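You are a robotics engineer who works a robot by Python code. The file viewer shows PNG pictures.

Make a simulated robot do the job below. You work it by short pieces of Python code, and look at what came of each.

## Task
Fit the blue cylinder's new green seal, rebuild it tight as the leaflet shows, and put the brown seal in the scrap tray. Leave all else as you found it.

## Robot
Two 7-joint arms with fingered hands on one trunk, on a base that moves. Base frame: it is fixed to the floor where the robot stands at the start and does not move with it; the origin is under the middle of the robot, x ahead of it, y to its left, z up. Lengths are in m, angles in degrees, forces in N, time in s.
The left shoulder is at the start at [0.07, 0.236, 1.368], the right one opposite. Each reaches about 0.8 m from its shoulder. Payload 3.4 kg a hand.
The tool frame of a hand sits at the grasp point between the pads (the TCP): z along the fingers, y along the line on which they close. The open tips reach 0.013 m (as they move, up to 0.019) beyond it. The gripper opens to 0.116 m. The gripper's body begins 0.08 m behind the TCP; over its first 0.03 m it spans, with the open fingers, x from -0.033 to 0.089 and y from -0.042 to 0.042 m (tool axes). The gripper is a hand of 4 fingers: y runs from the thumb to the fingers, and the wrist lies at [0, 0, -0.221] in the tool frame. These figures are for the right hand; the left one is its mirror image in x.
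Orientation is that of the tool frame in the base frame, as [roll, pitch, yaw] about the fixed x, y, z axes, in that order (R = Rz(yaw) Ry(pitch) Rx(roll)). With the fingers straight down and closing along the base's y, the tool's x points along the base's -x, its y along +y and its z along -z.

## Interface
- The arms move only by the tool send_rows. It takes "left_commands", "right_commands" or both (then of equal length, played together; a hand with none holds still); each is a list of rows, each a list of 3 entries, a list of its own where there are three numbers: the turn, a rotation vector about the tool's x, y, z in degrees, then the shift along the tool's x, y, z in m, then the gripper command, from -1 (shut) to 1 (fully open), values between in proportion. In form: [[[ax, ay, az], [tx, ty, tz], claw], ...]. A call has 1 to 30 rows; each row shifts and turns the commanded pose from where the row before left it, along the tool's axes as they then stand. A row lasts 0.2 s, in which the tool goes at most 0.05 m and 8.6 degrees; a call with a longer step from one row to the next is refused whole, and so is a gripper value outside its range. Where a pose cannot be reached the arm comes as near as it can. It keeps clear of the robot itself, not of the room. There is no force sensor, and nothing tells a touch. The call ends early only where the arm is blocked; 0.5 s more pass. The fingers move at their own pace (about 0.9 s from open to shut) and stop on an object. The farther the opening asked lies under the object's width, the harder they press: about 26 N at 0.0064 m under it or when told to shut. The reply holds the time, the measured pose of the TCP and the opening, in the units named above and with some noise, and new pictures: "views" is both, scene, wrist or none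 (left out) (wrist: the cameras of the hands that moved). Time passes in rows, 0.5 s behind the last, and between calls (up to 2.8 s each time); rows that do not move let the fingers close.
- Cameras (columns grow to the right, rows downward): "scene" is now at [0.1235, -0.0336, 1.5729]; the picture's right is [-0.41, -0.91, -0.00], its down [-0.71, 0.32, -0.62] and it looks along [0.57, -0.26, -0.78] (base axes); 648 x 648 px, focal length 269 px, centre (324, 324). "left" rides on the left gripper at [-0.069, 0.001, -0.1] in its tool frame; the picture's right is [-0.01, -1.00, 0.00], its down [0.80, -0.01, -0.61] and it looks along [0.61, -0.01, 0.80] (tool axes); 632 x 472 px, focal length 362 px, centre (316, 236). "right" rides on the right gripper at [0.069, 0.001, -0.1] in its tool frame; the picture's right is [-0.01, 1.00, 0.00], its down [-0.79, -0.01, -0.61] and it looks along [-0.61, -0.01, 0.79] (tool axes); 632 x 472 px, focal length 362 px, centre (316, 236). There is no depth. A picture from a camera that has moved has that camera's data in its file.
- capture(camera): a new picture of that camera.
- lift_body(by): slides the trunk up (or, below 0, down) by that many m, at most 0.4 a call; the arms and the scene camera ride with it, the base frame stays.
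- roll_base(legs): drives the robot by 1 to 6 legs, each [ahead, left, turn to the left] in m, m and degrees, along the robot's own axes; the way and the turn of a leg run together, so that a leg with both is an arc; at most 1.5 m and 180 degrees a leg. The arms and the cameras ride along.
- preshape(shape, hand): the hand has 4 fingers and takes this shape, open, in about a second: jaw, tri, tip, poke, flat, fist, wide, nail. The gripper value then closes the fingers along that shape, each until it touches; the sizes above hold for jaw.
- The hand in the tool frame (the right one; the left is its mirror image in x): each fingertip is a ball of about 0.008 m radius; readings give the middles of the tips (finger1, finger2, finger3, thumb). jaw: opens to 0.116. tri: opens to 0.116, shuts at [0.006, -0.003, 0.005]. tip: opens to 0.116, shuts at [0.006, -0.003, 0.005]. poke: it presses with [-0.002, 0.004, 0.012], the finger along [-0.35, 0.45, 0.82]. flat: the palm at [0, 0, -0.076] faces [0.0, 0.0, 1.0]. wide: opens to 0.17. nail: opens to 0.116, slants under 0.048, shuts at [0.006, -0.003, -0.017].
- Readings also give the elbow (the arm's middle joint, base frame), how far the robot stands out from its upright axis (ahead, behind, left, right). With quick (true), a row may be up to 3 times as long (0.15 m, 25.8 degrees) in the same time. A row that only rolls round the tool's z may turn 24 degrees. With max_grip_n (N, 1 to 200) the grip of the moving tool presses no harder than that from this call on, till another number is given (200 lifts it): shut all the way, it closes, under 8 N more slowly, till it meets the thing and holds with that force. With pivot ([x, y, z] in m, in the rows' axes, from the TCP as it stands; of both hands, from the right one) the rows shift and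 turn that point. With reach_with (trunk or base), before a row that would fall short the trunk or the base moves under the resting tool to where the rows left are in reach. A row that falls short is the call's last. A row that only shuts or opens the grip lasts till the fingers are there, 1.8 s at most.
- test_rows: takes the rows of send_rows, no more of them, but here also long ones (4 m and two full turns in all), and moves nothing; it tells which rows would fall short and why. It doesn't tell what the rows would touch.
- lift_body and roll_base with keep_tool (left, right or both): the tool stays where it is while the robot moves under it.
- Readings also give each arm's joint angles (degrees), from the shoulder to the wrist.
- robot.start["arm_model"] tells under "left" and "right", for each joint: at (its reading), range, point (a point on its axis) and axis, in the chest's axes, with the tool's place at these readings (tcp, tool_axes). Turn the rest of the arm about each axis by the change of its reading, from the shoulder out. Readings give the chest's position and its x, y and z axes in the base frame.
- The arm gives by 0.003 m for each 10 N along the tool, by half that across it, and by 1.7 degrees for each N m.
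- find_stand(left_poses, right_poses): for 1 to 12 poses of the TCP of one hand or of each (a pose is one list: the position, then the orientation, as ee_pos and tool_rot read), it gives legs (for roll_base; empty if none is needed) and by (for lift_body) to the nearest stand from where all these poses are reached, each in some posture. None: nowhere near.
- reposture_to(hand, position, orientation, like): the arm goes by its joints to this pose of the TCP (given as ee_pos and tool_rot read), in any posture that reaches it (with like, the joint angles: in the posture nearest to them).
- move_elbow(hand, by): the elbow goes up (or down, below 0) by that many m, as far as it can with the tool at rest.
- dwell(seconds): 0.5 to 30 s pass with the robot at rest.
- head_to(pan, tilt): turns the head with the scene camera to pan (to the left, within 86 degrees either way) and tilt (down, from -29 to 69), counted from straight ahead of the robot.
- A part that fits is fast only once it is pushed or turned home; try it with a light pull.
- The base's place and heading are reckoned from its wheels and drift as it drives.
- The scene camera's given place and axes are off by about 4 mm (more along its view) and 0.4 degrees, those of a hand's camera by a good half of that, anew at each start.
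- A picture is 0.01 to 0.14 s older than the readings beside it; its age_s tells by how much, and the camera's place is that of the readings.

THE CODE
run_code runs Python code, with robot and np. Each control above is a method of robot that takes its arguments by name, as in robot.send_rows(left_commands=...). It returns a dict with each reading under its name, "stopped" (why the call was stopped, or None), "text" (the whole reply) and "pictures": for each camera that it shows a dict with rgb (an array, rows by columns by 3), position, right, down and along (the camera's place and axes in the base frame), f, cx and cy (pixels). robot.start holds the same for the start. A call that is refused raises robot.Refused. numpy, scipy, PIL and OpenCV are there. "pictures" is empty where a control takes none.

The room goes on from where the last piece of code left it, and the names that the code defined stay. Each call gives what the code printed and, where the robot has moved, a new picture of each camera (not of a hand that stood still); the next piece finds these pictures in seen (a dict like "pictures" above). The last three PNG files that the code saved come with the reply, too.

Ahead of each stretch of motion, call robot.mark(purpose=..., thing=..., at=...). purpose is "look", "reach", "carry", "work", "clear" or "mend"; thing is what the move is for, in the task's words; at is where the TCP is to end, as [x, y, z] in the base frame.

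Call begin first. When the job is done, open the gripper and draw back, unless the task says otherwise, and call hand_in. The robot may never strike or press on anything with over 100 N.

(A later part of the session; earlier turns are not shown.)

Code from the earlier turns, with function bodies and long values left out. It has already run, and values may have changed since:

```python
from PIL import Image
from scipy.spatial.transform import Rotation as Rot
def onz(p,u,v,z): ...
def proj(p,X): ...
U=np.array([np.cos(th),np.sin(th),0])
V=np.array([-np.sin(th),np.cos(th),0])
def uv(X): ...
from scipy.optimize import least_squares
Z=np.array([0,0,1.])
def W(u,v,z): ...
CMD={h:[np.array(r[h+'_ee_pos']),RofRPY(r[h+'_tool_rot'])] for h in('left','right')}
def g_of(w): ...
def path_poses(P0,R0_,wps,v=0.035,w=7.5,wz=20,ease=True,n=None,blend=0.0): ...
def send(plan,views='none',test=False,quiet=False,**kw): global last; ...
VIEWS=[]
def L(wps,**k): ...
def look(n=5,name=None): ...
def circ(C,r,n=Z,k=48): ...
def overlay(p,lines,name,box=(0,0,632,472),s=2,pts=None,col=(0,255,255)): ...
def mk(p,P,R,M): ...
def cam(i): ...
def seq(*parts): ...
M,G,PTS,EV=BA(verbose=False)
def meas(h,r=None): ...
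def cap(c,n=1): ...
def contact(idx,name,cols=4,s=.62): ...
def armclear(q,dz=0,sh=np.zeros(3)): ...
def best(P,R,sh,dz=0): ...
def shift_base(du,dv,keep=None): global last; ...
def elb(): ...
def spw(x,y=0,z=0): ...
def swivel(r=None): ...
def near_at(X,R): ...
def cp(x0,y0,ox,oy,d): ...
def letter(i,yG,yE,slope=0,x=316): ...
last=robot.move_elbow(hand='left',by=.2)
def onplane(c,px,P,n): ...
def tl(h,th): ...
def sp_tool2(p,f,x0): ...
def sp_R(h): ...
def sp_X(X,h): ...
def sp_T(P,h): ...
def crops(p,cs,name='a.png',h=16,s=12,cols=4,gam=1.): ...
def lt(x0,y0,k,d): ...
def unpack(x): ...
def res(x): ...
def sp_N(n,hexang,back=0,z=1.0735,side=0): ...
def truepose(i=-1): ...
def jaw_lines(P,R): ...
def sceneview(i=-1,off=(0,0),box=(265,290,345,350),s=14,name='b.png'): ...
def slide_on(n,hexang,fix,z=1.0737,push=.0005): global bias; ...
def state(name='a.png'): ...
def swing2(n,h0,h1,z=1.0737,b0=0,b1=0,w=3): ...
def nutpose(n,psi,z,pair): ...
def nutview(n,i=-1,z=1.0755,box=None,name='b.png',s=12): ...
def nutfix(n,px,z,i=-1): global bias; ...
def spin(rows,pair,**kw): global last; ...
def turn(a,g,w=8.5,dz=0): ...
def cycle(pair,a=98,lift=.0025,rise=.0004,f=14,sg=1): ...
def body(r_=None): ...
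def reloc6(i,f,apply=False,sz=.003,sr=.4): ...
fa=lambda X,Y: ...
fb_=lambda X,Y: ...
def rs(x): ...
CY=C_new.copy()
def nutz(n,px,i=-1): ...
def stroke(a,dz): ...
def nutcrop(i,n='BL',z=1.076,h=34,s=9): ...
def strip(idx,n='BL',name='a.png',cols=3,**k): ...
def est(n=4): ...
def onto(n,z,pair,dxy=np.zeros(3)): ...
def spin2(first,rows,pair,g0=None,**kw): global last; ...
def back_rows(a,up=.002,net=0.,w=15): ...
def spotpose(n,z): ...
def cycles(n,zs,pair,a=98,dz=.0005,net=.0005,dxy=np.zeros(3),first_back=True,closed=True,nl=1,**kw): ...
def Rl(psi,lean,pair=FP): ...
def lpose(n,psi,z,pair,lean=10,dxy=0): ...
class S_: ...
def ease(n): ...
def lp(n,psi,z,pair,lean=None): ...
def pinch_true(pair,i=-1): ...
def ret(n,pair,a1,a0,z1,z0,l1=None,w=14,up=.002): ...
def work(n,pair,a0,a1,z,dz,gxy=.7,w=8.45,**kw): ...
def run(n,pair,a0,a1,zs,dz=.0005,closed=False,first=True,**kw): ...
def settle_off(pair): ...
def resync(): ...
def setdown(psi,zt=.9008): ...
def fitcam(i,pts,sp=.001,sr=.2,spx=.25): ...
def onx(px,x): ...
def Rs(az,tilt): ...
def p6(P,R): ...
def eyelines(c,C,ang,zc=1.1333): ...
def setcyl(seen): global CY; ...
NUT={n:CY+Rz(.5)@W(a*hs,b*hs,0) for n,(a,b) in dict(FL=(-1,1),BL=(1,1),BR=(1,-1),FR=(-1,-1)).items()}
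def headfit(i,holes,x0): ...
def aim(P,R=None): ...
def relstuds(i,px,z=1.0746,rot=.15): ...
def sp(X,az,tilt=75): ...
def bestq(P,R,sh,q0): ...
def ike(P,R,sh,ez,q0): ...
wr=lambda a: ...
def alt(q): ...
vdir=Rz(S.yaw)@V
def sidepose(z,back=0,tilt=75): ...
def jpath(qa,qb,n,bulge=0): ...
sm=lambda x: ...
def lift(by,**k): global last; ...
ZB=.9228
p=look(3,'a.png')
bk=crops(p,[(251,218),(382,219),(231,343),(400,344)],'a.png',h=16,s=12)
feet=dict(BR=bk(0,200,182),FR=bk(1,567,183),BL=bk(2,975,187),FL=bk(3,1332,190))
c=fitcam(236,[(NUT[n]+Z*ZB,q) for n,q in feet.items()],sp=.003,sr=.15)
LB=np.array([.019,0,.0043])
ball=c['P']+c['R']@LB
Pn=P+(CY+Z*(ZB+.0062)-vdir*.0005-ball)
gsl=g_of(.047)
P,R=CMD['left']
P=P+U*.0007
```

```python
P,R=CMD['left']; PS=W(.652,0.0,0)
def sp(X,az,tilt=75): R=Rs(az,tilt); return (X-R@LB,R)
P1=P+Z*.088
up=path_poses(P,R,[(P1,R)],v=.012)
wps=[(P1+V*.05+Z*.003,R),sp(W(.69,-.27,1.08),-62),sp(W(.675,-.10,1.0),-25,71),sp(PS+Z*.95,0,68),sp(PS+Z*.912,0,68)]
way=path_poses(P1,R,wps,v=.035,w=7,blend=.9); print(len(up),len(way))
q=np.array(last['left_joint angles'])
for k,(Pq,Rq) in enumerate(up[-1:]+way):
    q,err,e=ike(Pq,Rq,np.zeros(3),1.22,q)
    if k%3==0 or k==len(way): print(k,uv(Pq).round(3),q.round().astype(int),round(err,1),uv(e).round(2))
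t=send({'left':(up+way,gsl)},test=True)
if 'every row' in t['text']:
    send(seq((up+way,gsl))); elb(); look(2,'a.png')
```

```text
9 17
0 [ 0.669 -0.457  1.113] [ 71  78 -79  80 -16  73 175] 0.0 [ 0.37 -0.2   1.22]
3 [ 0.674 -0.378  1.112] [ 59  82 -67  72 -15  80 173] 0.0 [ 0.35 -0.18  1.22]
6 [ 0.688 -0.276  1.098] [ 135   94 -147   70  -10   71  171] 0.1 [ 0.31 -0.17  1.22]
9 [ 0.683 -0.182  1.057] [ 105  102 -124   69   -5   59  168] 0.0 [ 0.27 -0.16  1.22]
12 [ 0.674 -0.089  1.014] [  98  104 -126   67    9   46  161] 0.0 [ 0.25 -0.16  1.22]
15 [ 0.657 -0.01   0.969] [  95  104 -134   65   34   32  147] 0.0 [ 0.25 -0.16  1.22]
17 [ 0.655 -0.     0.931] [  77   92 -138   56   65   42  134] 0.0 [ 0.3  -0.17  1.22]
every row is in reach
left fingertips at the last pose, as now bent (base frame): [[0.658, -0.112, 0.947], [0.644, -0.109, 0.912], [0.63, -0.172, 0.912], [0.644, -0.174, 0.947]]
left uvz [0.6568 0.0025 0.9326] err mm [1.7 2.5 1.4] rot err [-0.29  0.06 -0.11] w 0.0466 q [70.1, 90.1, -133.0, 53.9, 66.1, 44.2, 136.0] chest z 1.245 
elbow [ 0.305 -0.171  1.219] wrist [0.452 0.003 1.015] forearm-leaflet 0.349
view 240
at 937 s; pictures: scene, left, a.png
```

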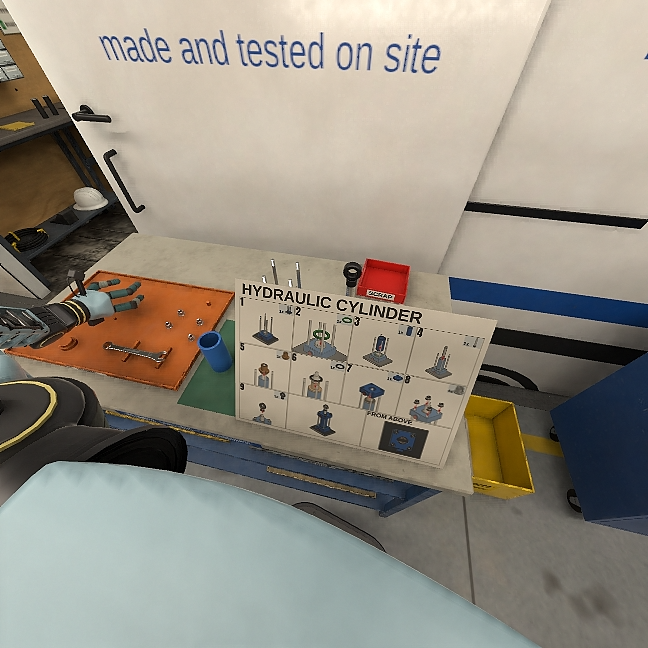

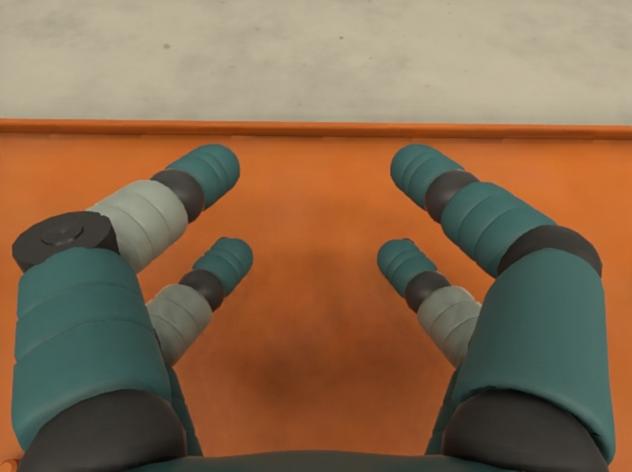

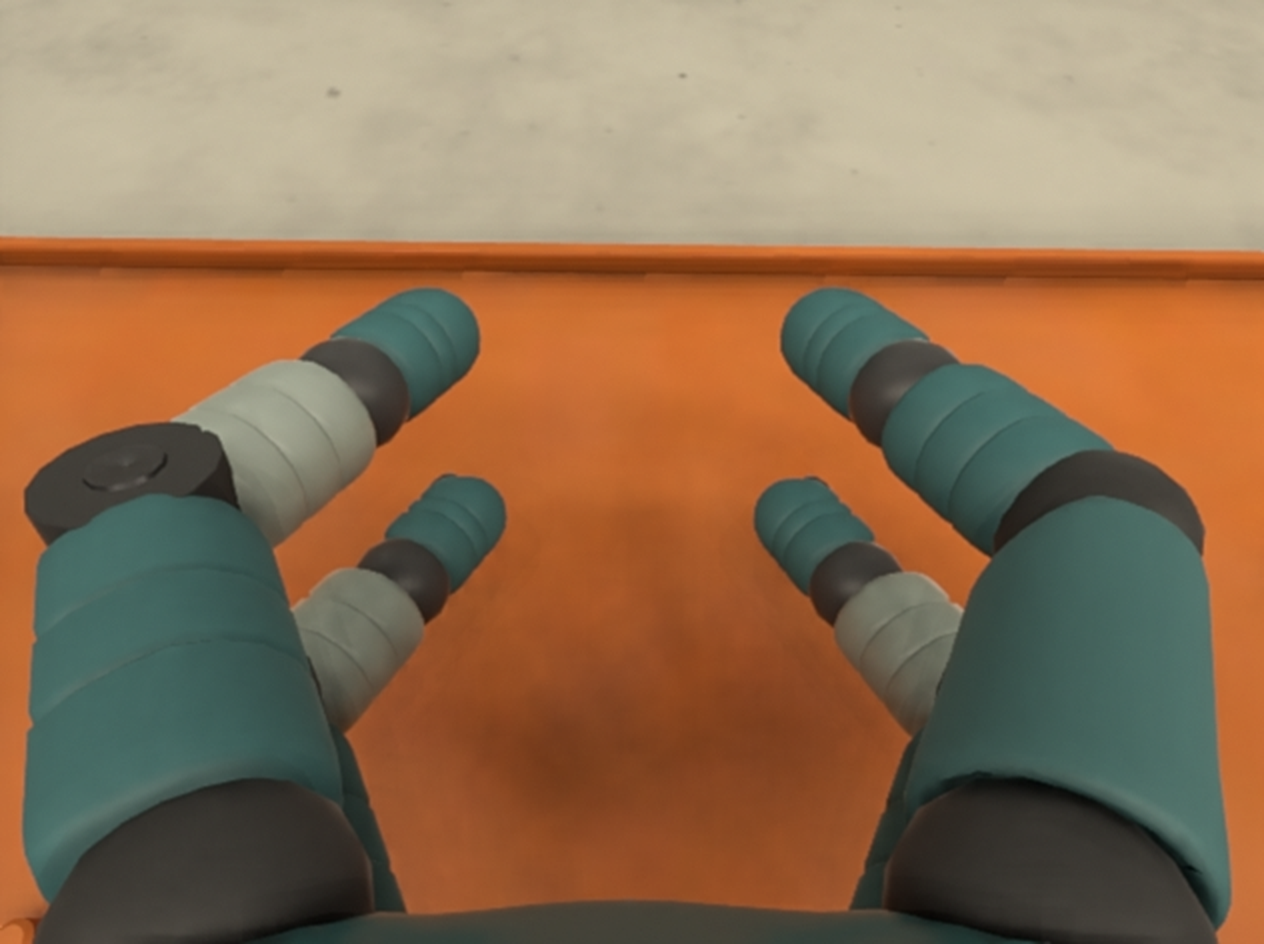

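```python
sc=cap('scene',6); overlay(sc,[],'a.png',(0,220,330,440),5); print(last['left_fingertips'])
```

```text
[[-0.0191, 0.0321, 0.0048], [0.0192, 0.0315, 0.0033], [0.0183, -0.0309, 0.0037], [-0.0187, -0.0317, 0.0048]]
at 937 s; pictures: a.png
```

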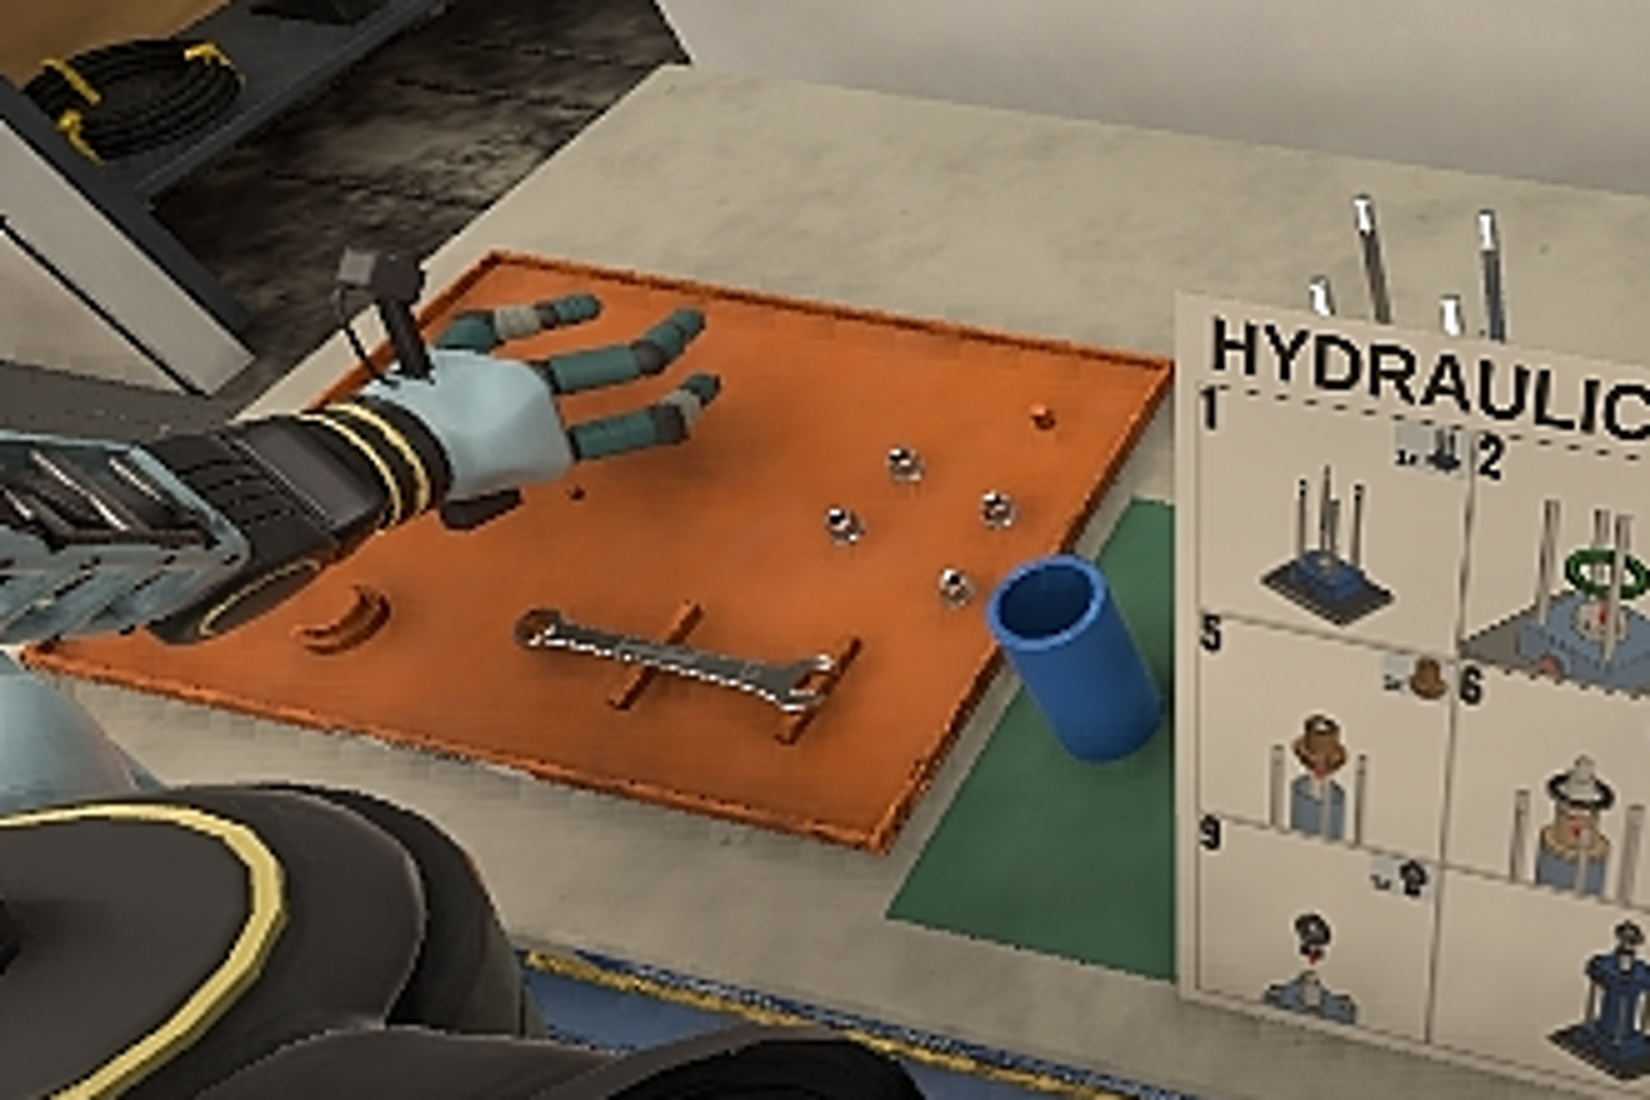

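```python
import time
p=cap('scene',5); Image.fromarray(p['rgb']).resize((1296,1296),Image.LANCZOS).save('a.png')
contact([236,237,238,239,240,234],'b.png',cols=3,s=.8)
print(uv(CMD['left'][0]),last['left_joint angles'])
```

```text
[ 0.6551 -0.      0.9312] [70.1, 90.1, -133.0, 53.9, 66.1, 44.2, 136.0]
at 937 s; pictures: a.png, b.png
```

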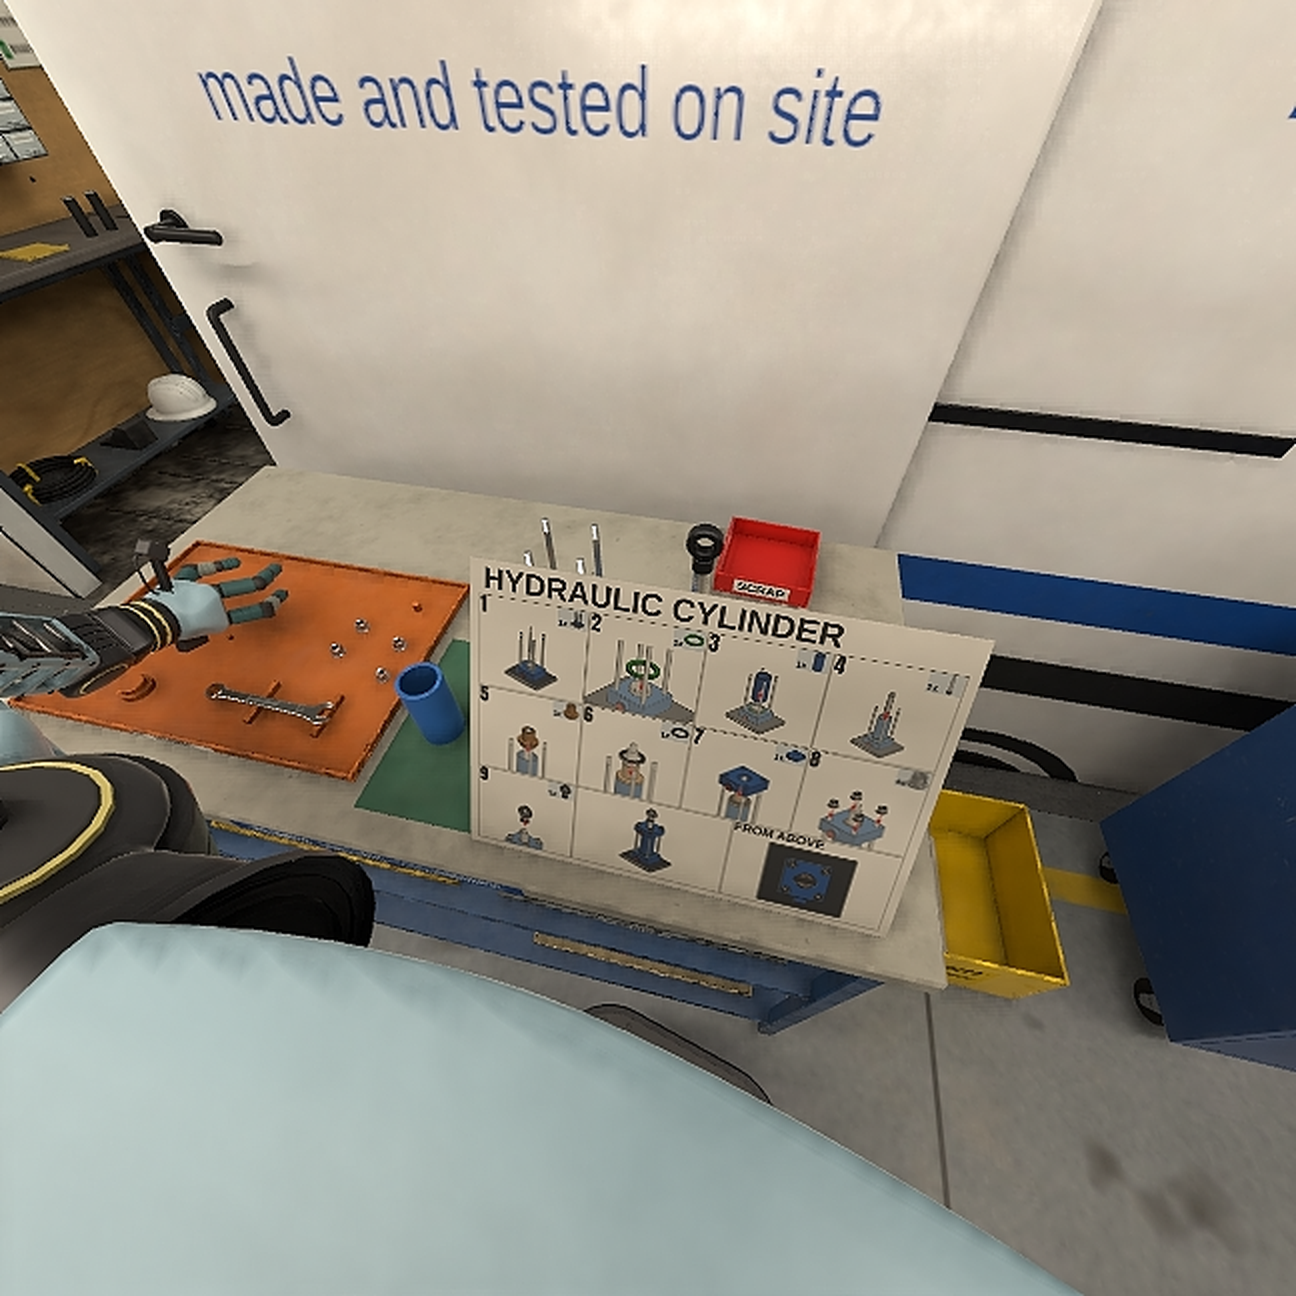

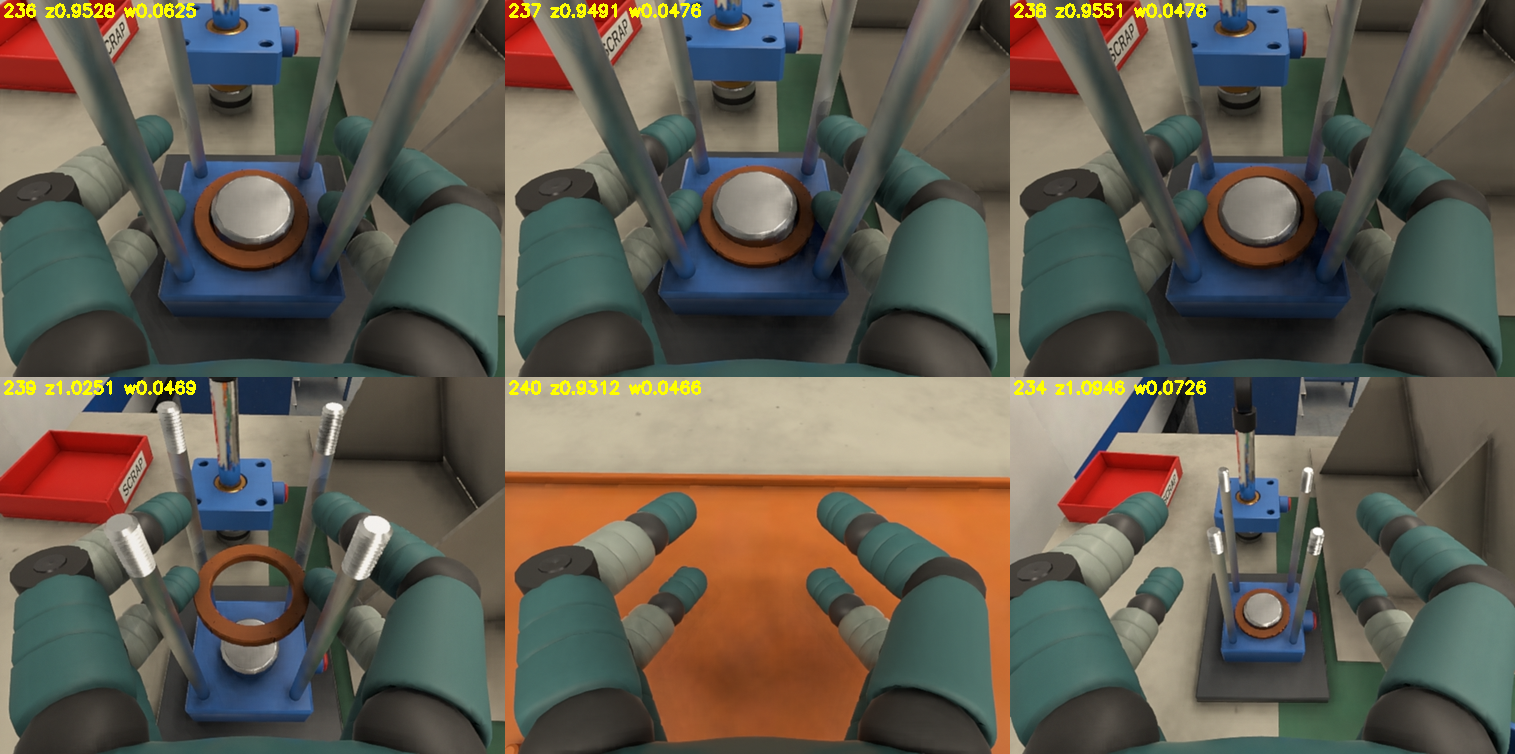

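```python
import linecache
P,R=CMD['left']
tg=sidepose(1.07,.065)
robot.mark(purpose='mend',thing='brown seal',at=[float(x) for x in tg[0]])
wps=[sp(PS+Z*.95,0,68),sp(W(.675,-.10,1.0),-25,71),sp(W(.69,-.27,1.07),-62),tg]
way=path_poses(P,R,wps,v=.04,w=7.5,blend=.9); print(len(way))
t=send({'left':(way,g_of(.074))},test=True)
if 'every row' in t['text']:
    send(seq((way,g_of(.074)))); look(3,'a.png')
```

```text
15
every row is in reach
left fingertips at the last pose, as now bent (base frame): [[0.6, -0.543, 1.108], [0.601, -0.532, 1.071], [0.54, -0.52, 1.071], [0.537, -0.53, 1.107]]
left uvz [ 0.671  -0.3901  1.0902] err mm [0.1 1.8 0.7] rot err [-0.06  0.2   0.04] w 0.0727 q [68.4, 77.5, -81.6, 66.8, -13.4, 84.6, 167.5] chest z 1.2473 
view 241
at 941 s; pictures: scene, left, a.png
```

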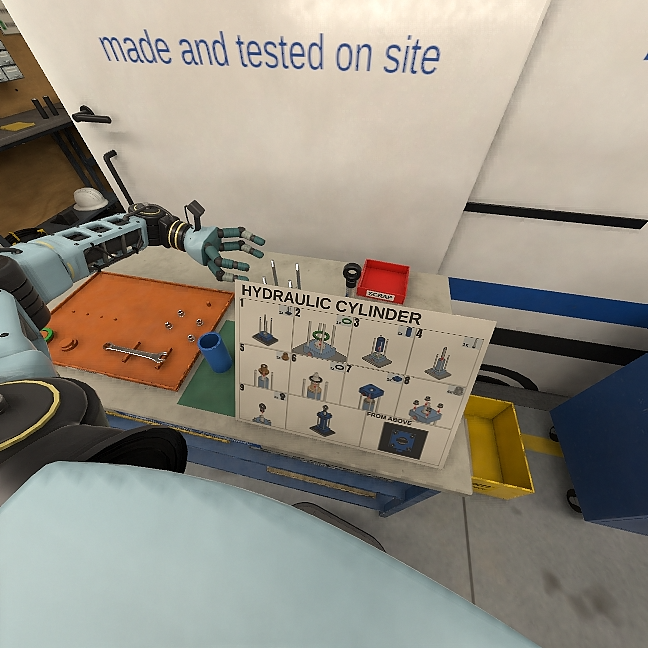

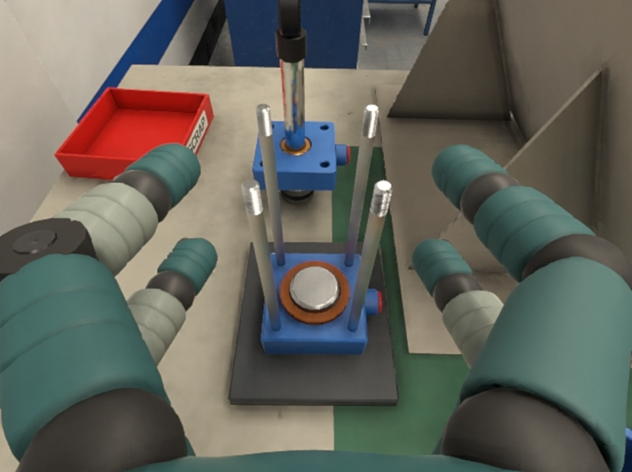

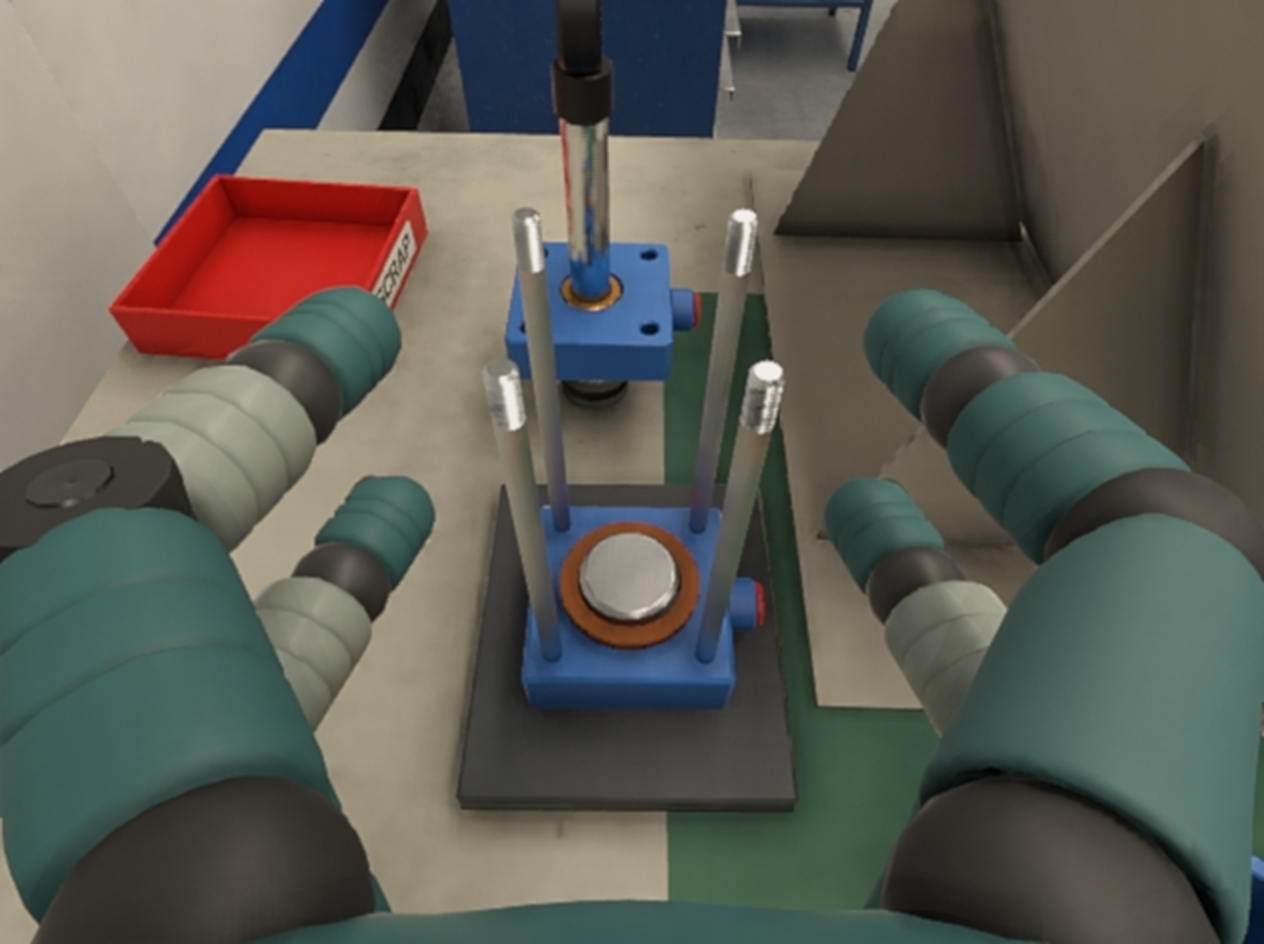

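```python
for i in (236,237,238,239): print(i,VIEWS[i]['tips'],VIEWS[i]['w'],uv(VIEWS[i]['meas'][0]-VIEWS[i]['cmd'][0])*1000)
Image.fromarray(np.vstack([np.hstack([overlay(VIEWS[i],[],None,(206,190,426,350),4) for i in pr]) for pr in((236,237),(238,239))])).save('a.png')
```

```text
236 [[-0.019, 0.0393, 0.0042], [0.0184, 0.0388, 0.0043], [0.0189, -0.0393, 0.0039], [-0.0194, -0.04, 0.0041]] 0.0625 [2.3068 1.7036 0.103 ]
237 [[-0.0191, 0.0321, 0.0048], [0.019, 0.0332, 0.0053], [0.0191, -0.034, 0.0052], [-0.0192, -0.0315, 0.0053]] 0.0476 [2.0442 1.5966 1.3468]
238 [[-0.0191, 0.0321, 0.0048], [0.019, 0.0332, 0.0053], [0.0191, -0.0325, 0.005], [-0.0192, -0.0315, 0.0053]] 0.0476 [ 2.1088  1.3036 -0.2532]
239 [[-0.0191, 0.0321, 0.0048], [0.0185, 0.0324, 0.0052], [0.0189, -0.0322, 0.0051], [-0.0192, -0.0315, 0.0053]] 0.0469 [ 2.9713  1.648  -0.1532]
at 941 s; pictures: a.png
```

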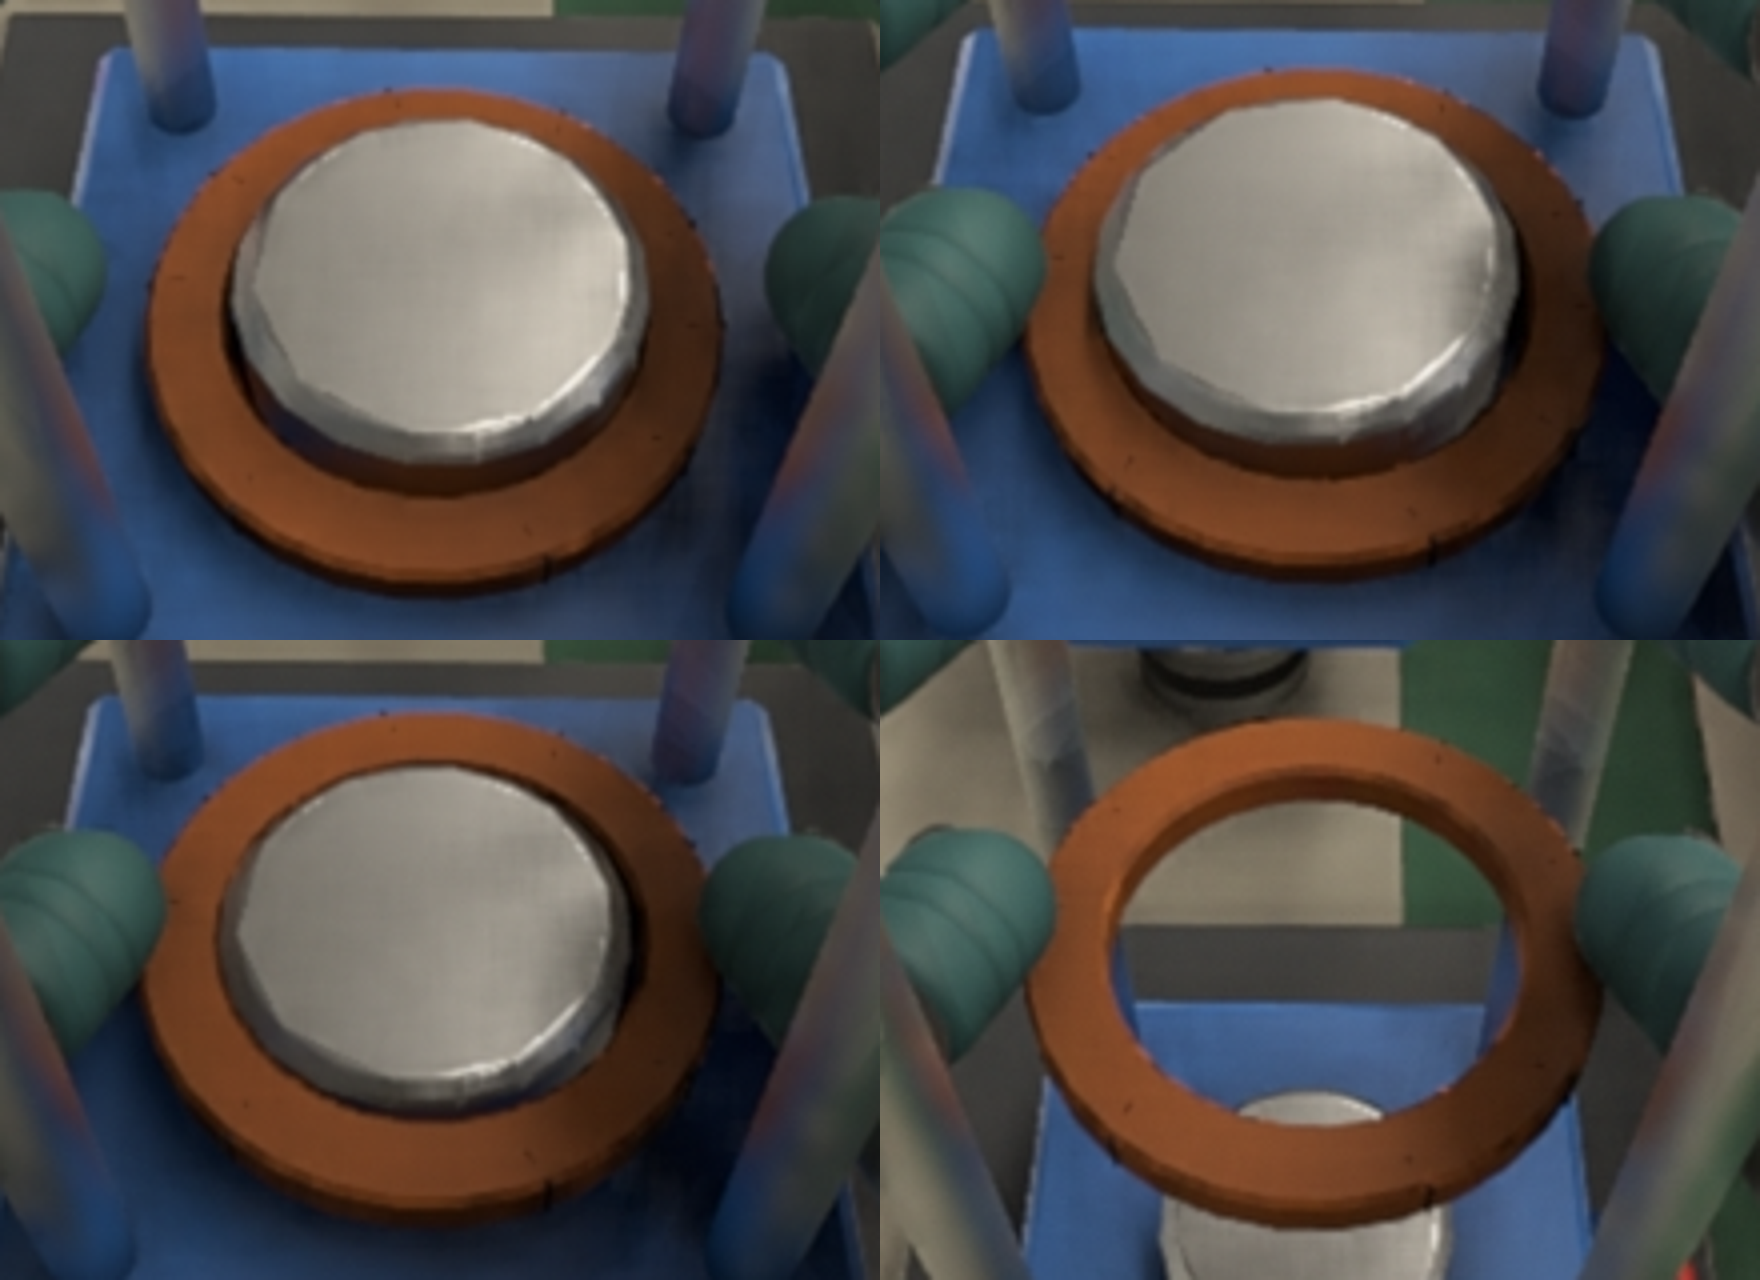

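```python
def dcurve(c,pts3,q):
    pp=proj(c,pts3); a=pp[:-1]; b=pp[1:]; d=b-a; t=np.clip(((q-a)*d).sum(1)/(d*d).sum(1),0,1); e=a+d*t[:,None]-q; k=np.argmin((e*e).sum(1))
    return np.sign(d[k,0]*e[k,1]-d[k,1]*e[k,0])*np.linalg.norm(e[k])
def px(X,Y,ox,oy): return np.array([206+(X-ox)/4,190+(Y-oy)/4])
feet236=dict(BR=(251.67,217.2),FR=(381.25,218.25),BL=(232.25,342.6),FL=(399,343.8))
c6=fitcam(236,[(NUT[n]+Z*ZB,q) for n,q in feet236.items()],sp=.003,sr=.15)
ot=[(435,90),(435,575),(149,325),(721,325)]; it=[(435,495),(224,315),(650,310)]; ob=[(435,598)]
def r_(x):
    C=CY+Z*ZB+U*x[0]+V*x[1]
    return [dcurve(c6,circ(C+Z*x[4],x[2],k=96),px(*q,0,0)) for q in ot]+[dcurve(c6,circ(C+Z*x[4],x[3],k=96),px(*q,0,0)) for q in it]+[dcurve(c6,circ(C,x[2],k=96),px(*q,0,0)) for q in ob]
s=least_squares(r_,[0,0,.028,.02,.005],x_scale=1e-3); print((s.x*1000).round(1),s.fun.round(1)); RO,RI,TT=s.x[2:]
ct=mk(VIEWS[239],np.zeros(3),np.eye(3),M); n0=c6['R'].T@Z; print('up in tool',n0.round(3))
def fitring(ot,it,ib,ob,ox,oy):
    def r_(x):
        n=Rot.from_rotvec([0,x[3],x[4]]).as_matrix()@n0; C=x[:3]
        return [dcurve(ct,circ(C,RO,n,k=96),px(*q,ox,oy)) for q in ot]+[dcurve(ct,circ(C,RI,n,k=96),px(*q,ox,oy)) for q in it]+[dcurve(ct,circ(C-n*x[5],RI,n,k=96),px(*q,ox,oy)) for q in ib]+[dcurve(ct,circ(C-n*x[5],RO,n,k=96),px(*q,ox,oy)) for q in ob]+[x[4]/.01]
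    s=least_squares(r_,[.022,0,.005,0,0,.004],x_scale=1e-3); d=s.x[:3]-np.array([.019,0,.0051]); print('top centre',(s.x[:3]*1000).round(1),'below ball',(-d@n0*1000).round(1),'fwd',(d@np.cross([0,1,0],n0)*1000).round(1),np.degrees(s.x[3:5]).round(1),'t',s.x[5],s.fun.round(1))
fitring([(1315,70),(1315,557),(1028,310),(1606,310)],[(1315,478),(1530,290)],[],[(1315,581)],880,0)
fitring([(1315,718),(1315,1205),(1028,965),(1603,965)],[(1315,765),(1315,1127),(1105,950),(1530,950)],[(1315,800)],[(1315,1230)],880,640)
```

```text
236 shift [ 0.7 -1.7 -1.1] [-0.25  0.02 -0.1 ] res [-0.  -0.9  0.2 -0.9  1.1  0.4 -1.2  1. ]
[ 0.4  0.1 27.5 20.4  5.3] [ 0.2 -0.3 -0.1  0.4  0.5  0.  -0.5 -0. ]
up in tool [-0.968  0.002 -0.253]
top centre [21.4 -0.4  5.4] below ball 2.4 fwd -0.3 [-0.4 -0. ] t 0.00537539029525935 [ 0.  -0.2  0.  -0.1  0.3  0.1 -0.  -0. ]
top centre [22.4 -0.4  5.5] below ball 3.4 fwd -0.5 [-0.9  0. ] t 0.005653494369696124 [ 0.5 -0.1 -0.3  0.2 -0.5  0.1  0.3 -0.2 -0.1 -0.1  0. ]
at 941 s; pictures: none, as the robot has not moved
```

```python
VIEWS[240]['load']=20; c=cam(240)
ls=[proj(c,np.array([W(u,v,z) for v in np.linspace(-.2,.2,9)])) for u,z in((.75,.886),(.75,.8945))]
overlay(VIEWS[240],ls,'a.png',(0,60,632,220),3)
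sc=cap('scene',8)
ls=[proj(sc,np.array([W(u,v,z) for v in np.linspace(-.265,.2,9)])) for u,z in((.75,.8945),)]+[proj(sc,circ(W(.727,-.18,.893),.0275))]
overlay(sc,ls,'b.png',(40,250,260,410),7)
```

```text
at 941 s; pictures: a.png, b.png
```

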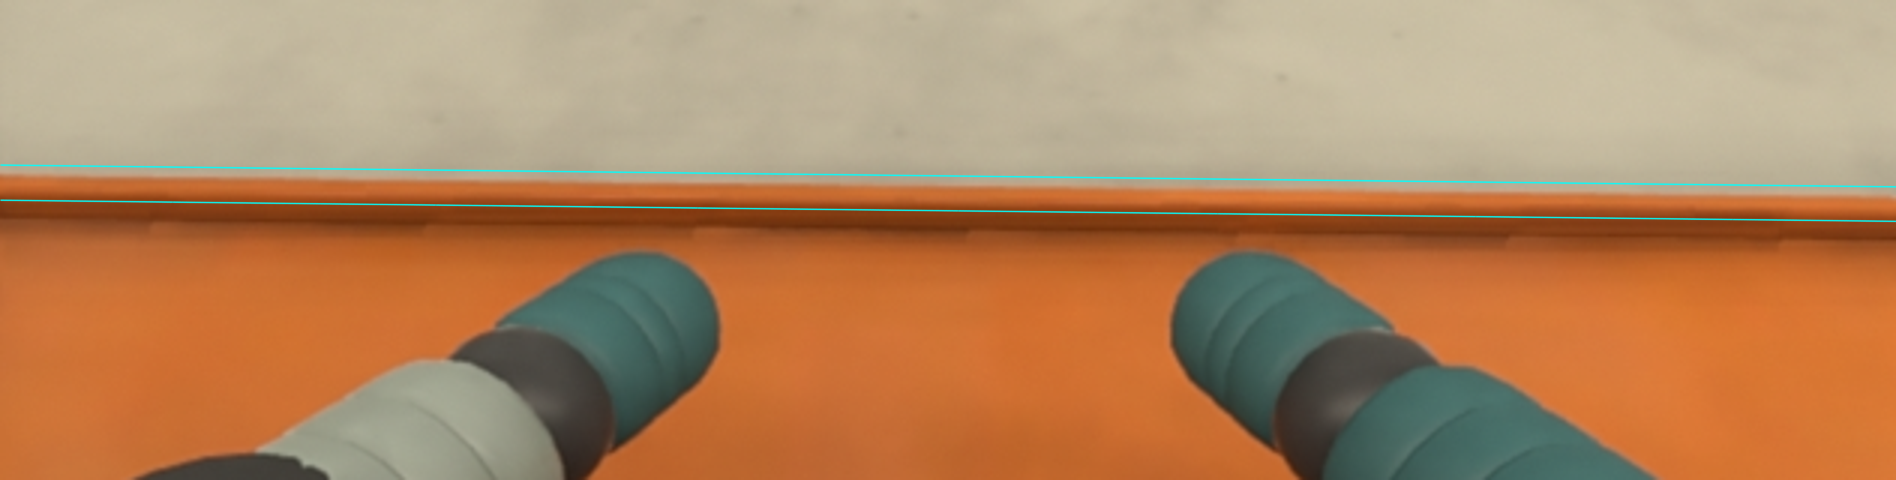

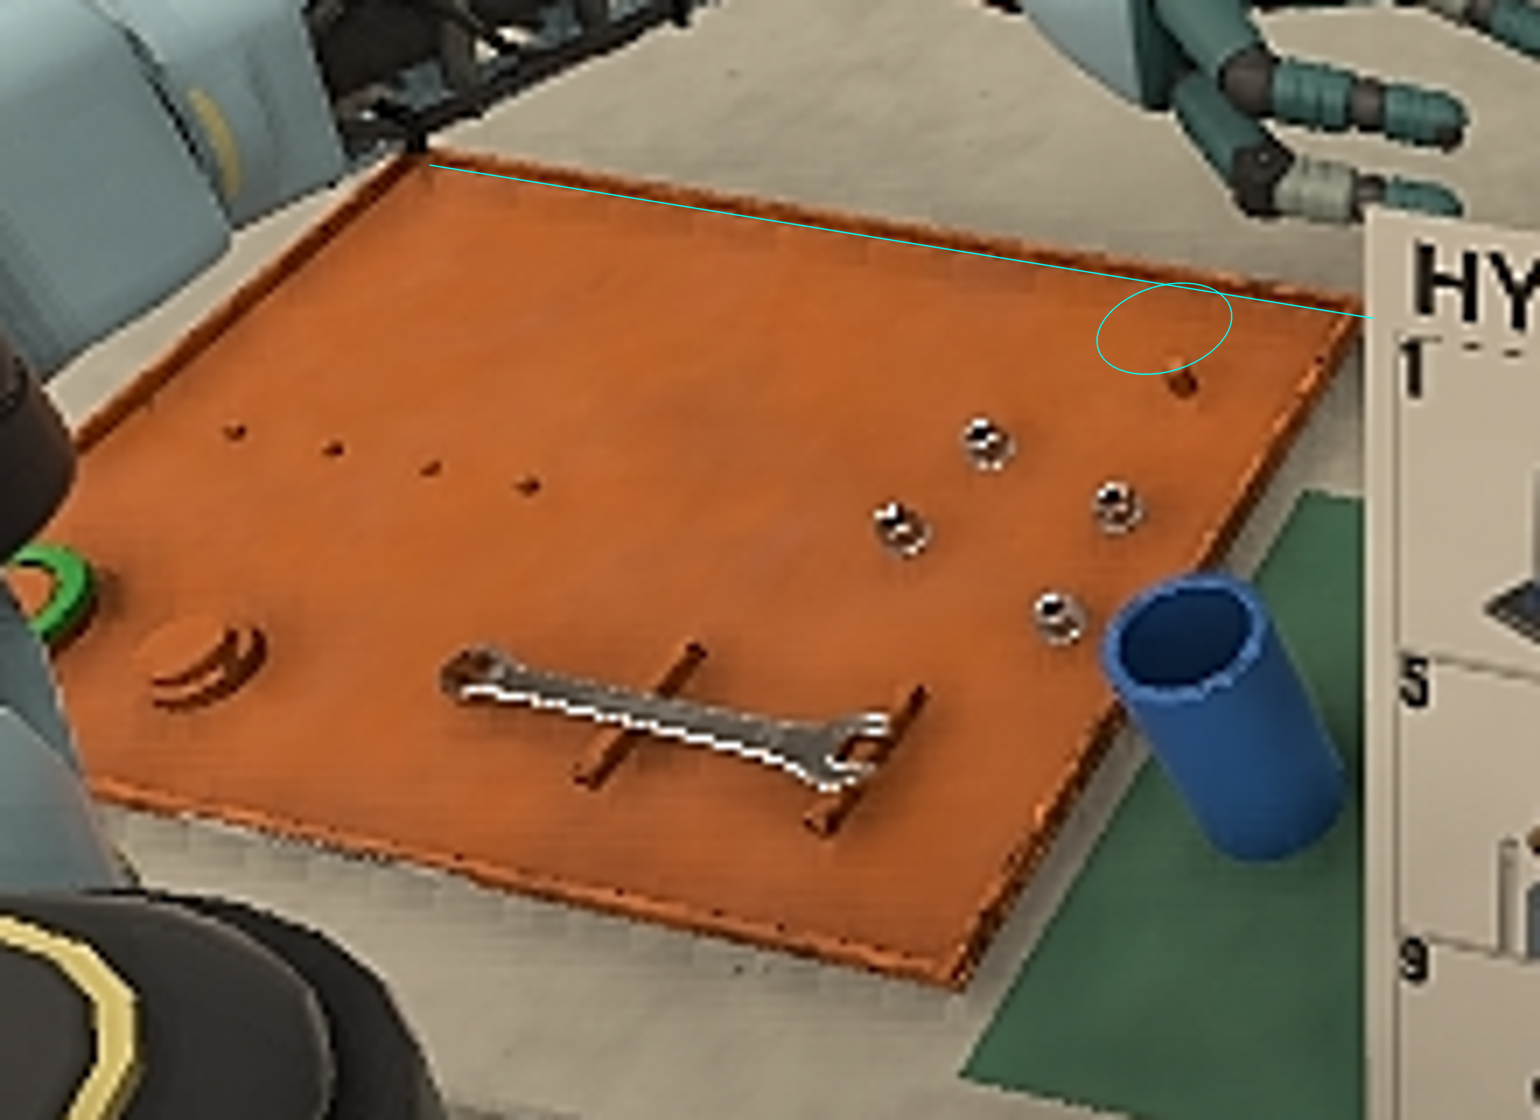

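```python
print([uv(onz(cam(240),316,60+y/3,z)).round(4) for y,z in((230,.886),(197,.8945),(184,.8945))])
P,R=CMD['left']; Pn,Rn=VIEWS[236]['cmd']; Pn=Pn+(VIEWS[237]['cmd'][0]-Pn)*[1,1,0]
dm=(meas('left')[0]-P)-(VIEWS[236]['meas'][0]-VIEWS[236]['cmd'][0]); print(uv(dm)*1000)
Pn=Pn-dm*.5
robot.mark(purpose='mend',thing='brown seal',at=[float(x) for x in Pn])
w1=path_poses(P,R,[(Pn+vdir*.055+Z*.03,Rn),(Pn+vdir*.035+Z*.006,Rn),(Pn,Rn)],v=.018,blend=.7)
send(seq((w1,g_of(.074)),([(Pn,Rn)],g_of(.062)))); p=look(3,'a.png'); print(last['left_fingertips'])
bk=crops(p,[(251,218),(382,219),(231,343),(400,344)],'b.png',h=16,s=12)
```

```text
[array([0.7449, 0.002 , 0.886 ]), array([0.7445, 0.0021, 0.8945]), array([0.7479, 0.0021, 0.8945])]
[-2.1625  0.097   0.6315]
left uvz [ 0.671  -0.4557  0.9514] err mm [ 1.3  1.4 -1.1] rot err [-0.18  0.03  0.18] w 0.0601 q [58.9, 64.2, -90.6, 60.4, -5.9, 74.8, 150.8] chest z 1.244 
view 242
[[-0.0194, 0.0384, 0.0051], [0.0194, 0.0381, 0.0036], [0.0193, -0.0386, 0.0044], [-0.0192, -0.0376, 0.0052]]
at 945 s; pictures: scene, left, a.png, b.png
```

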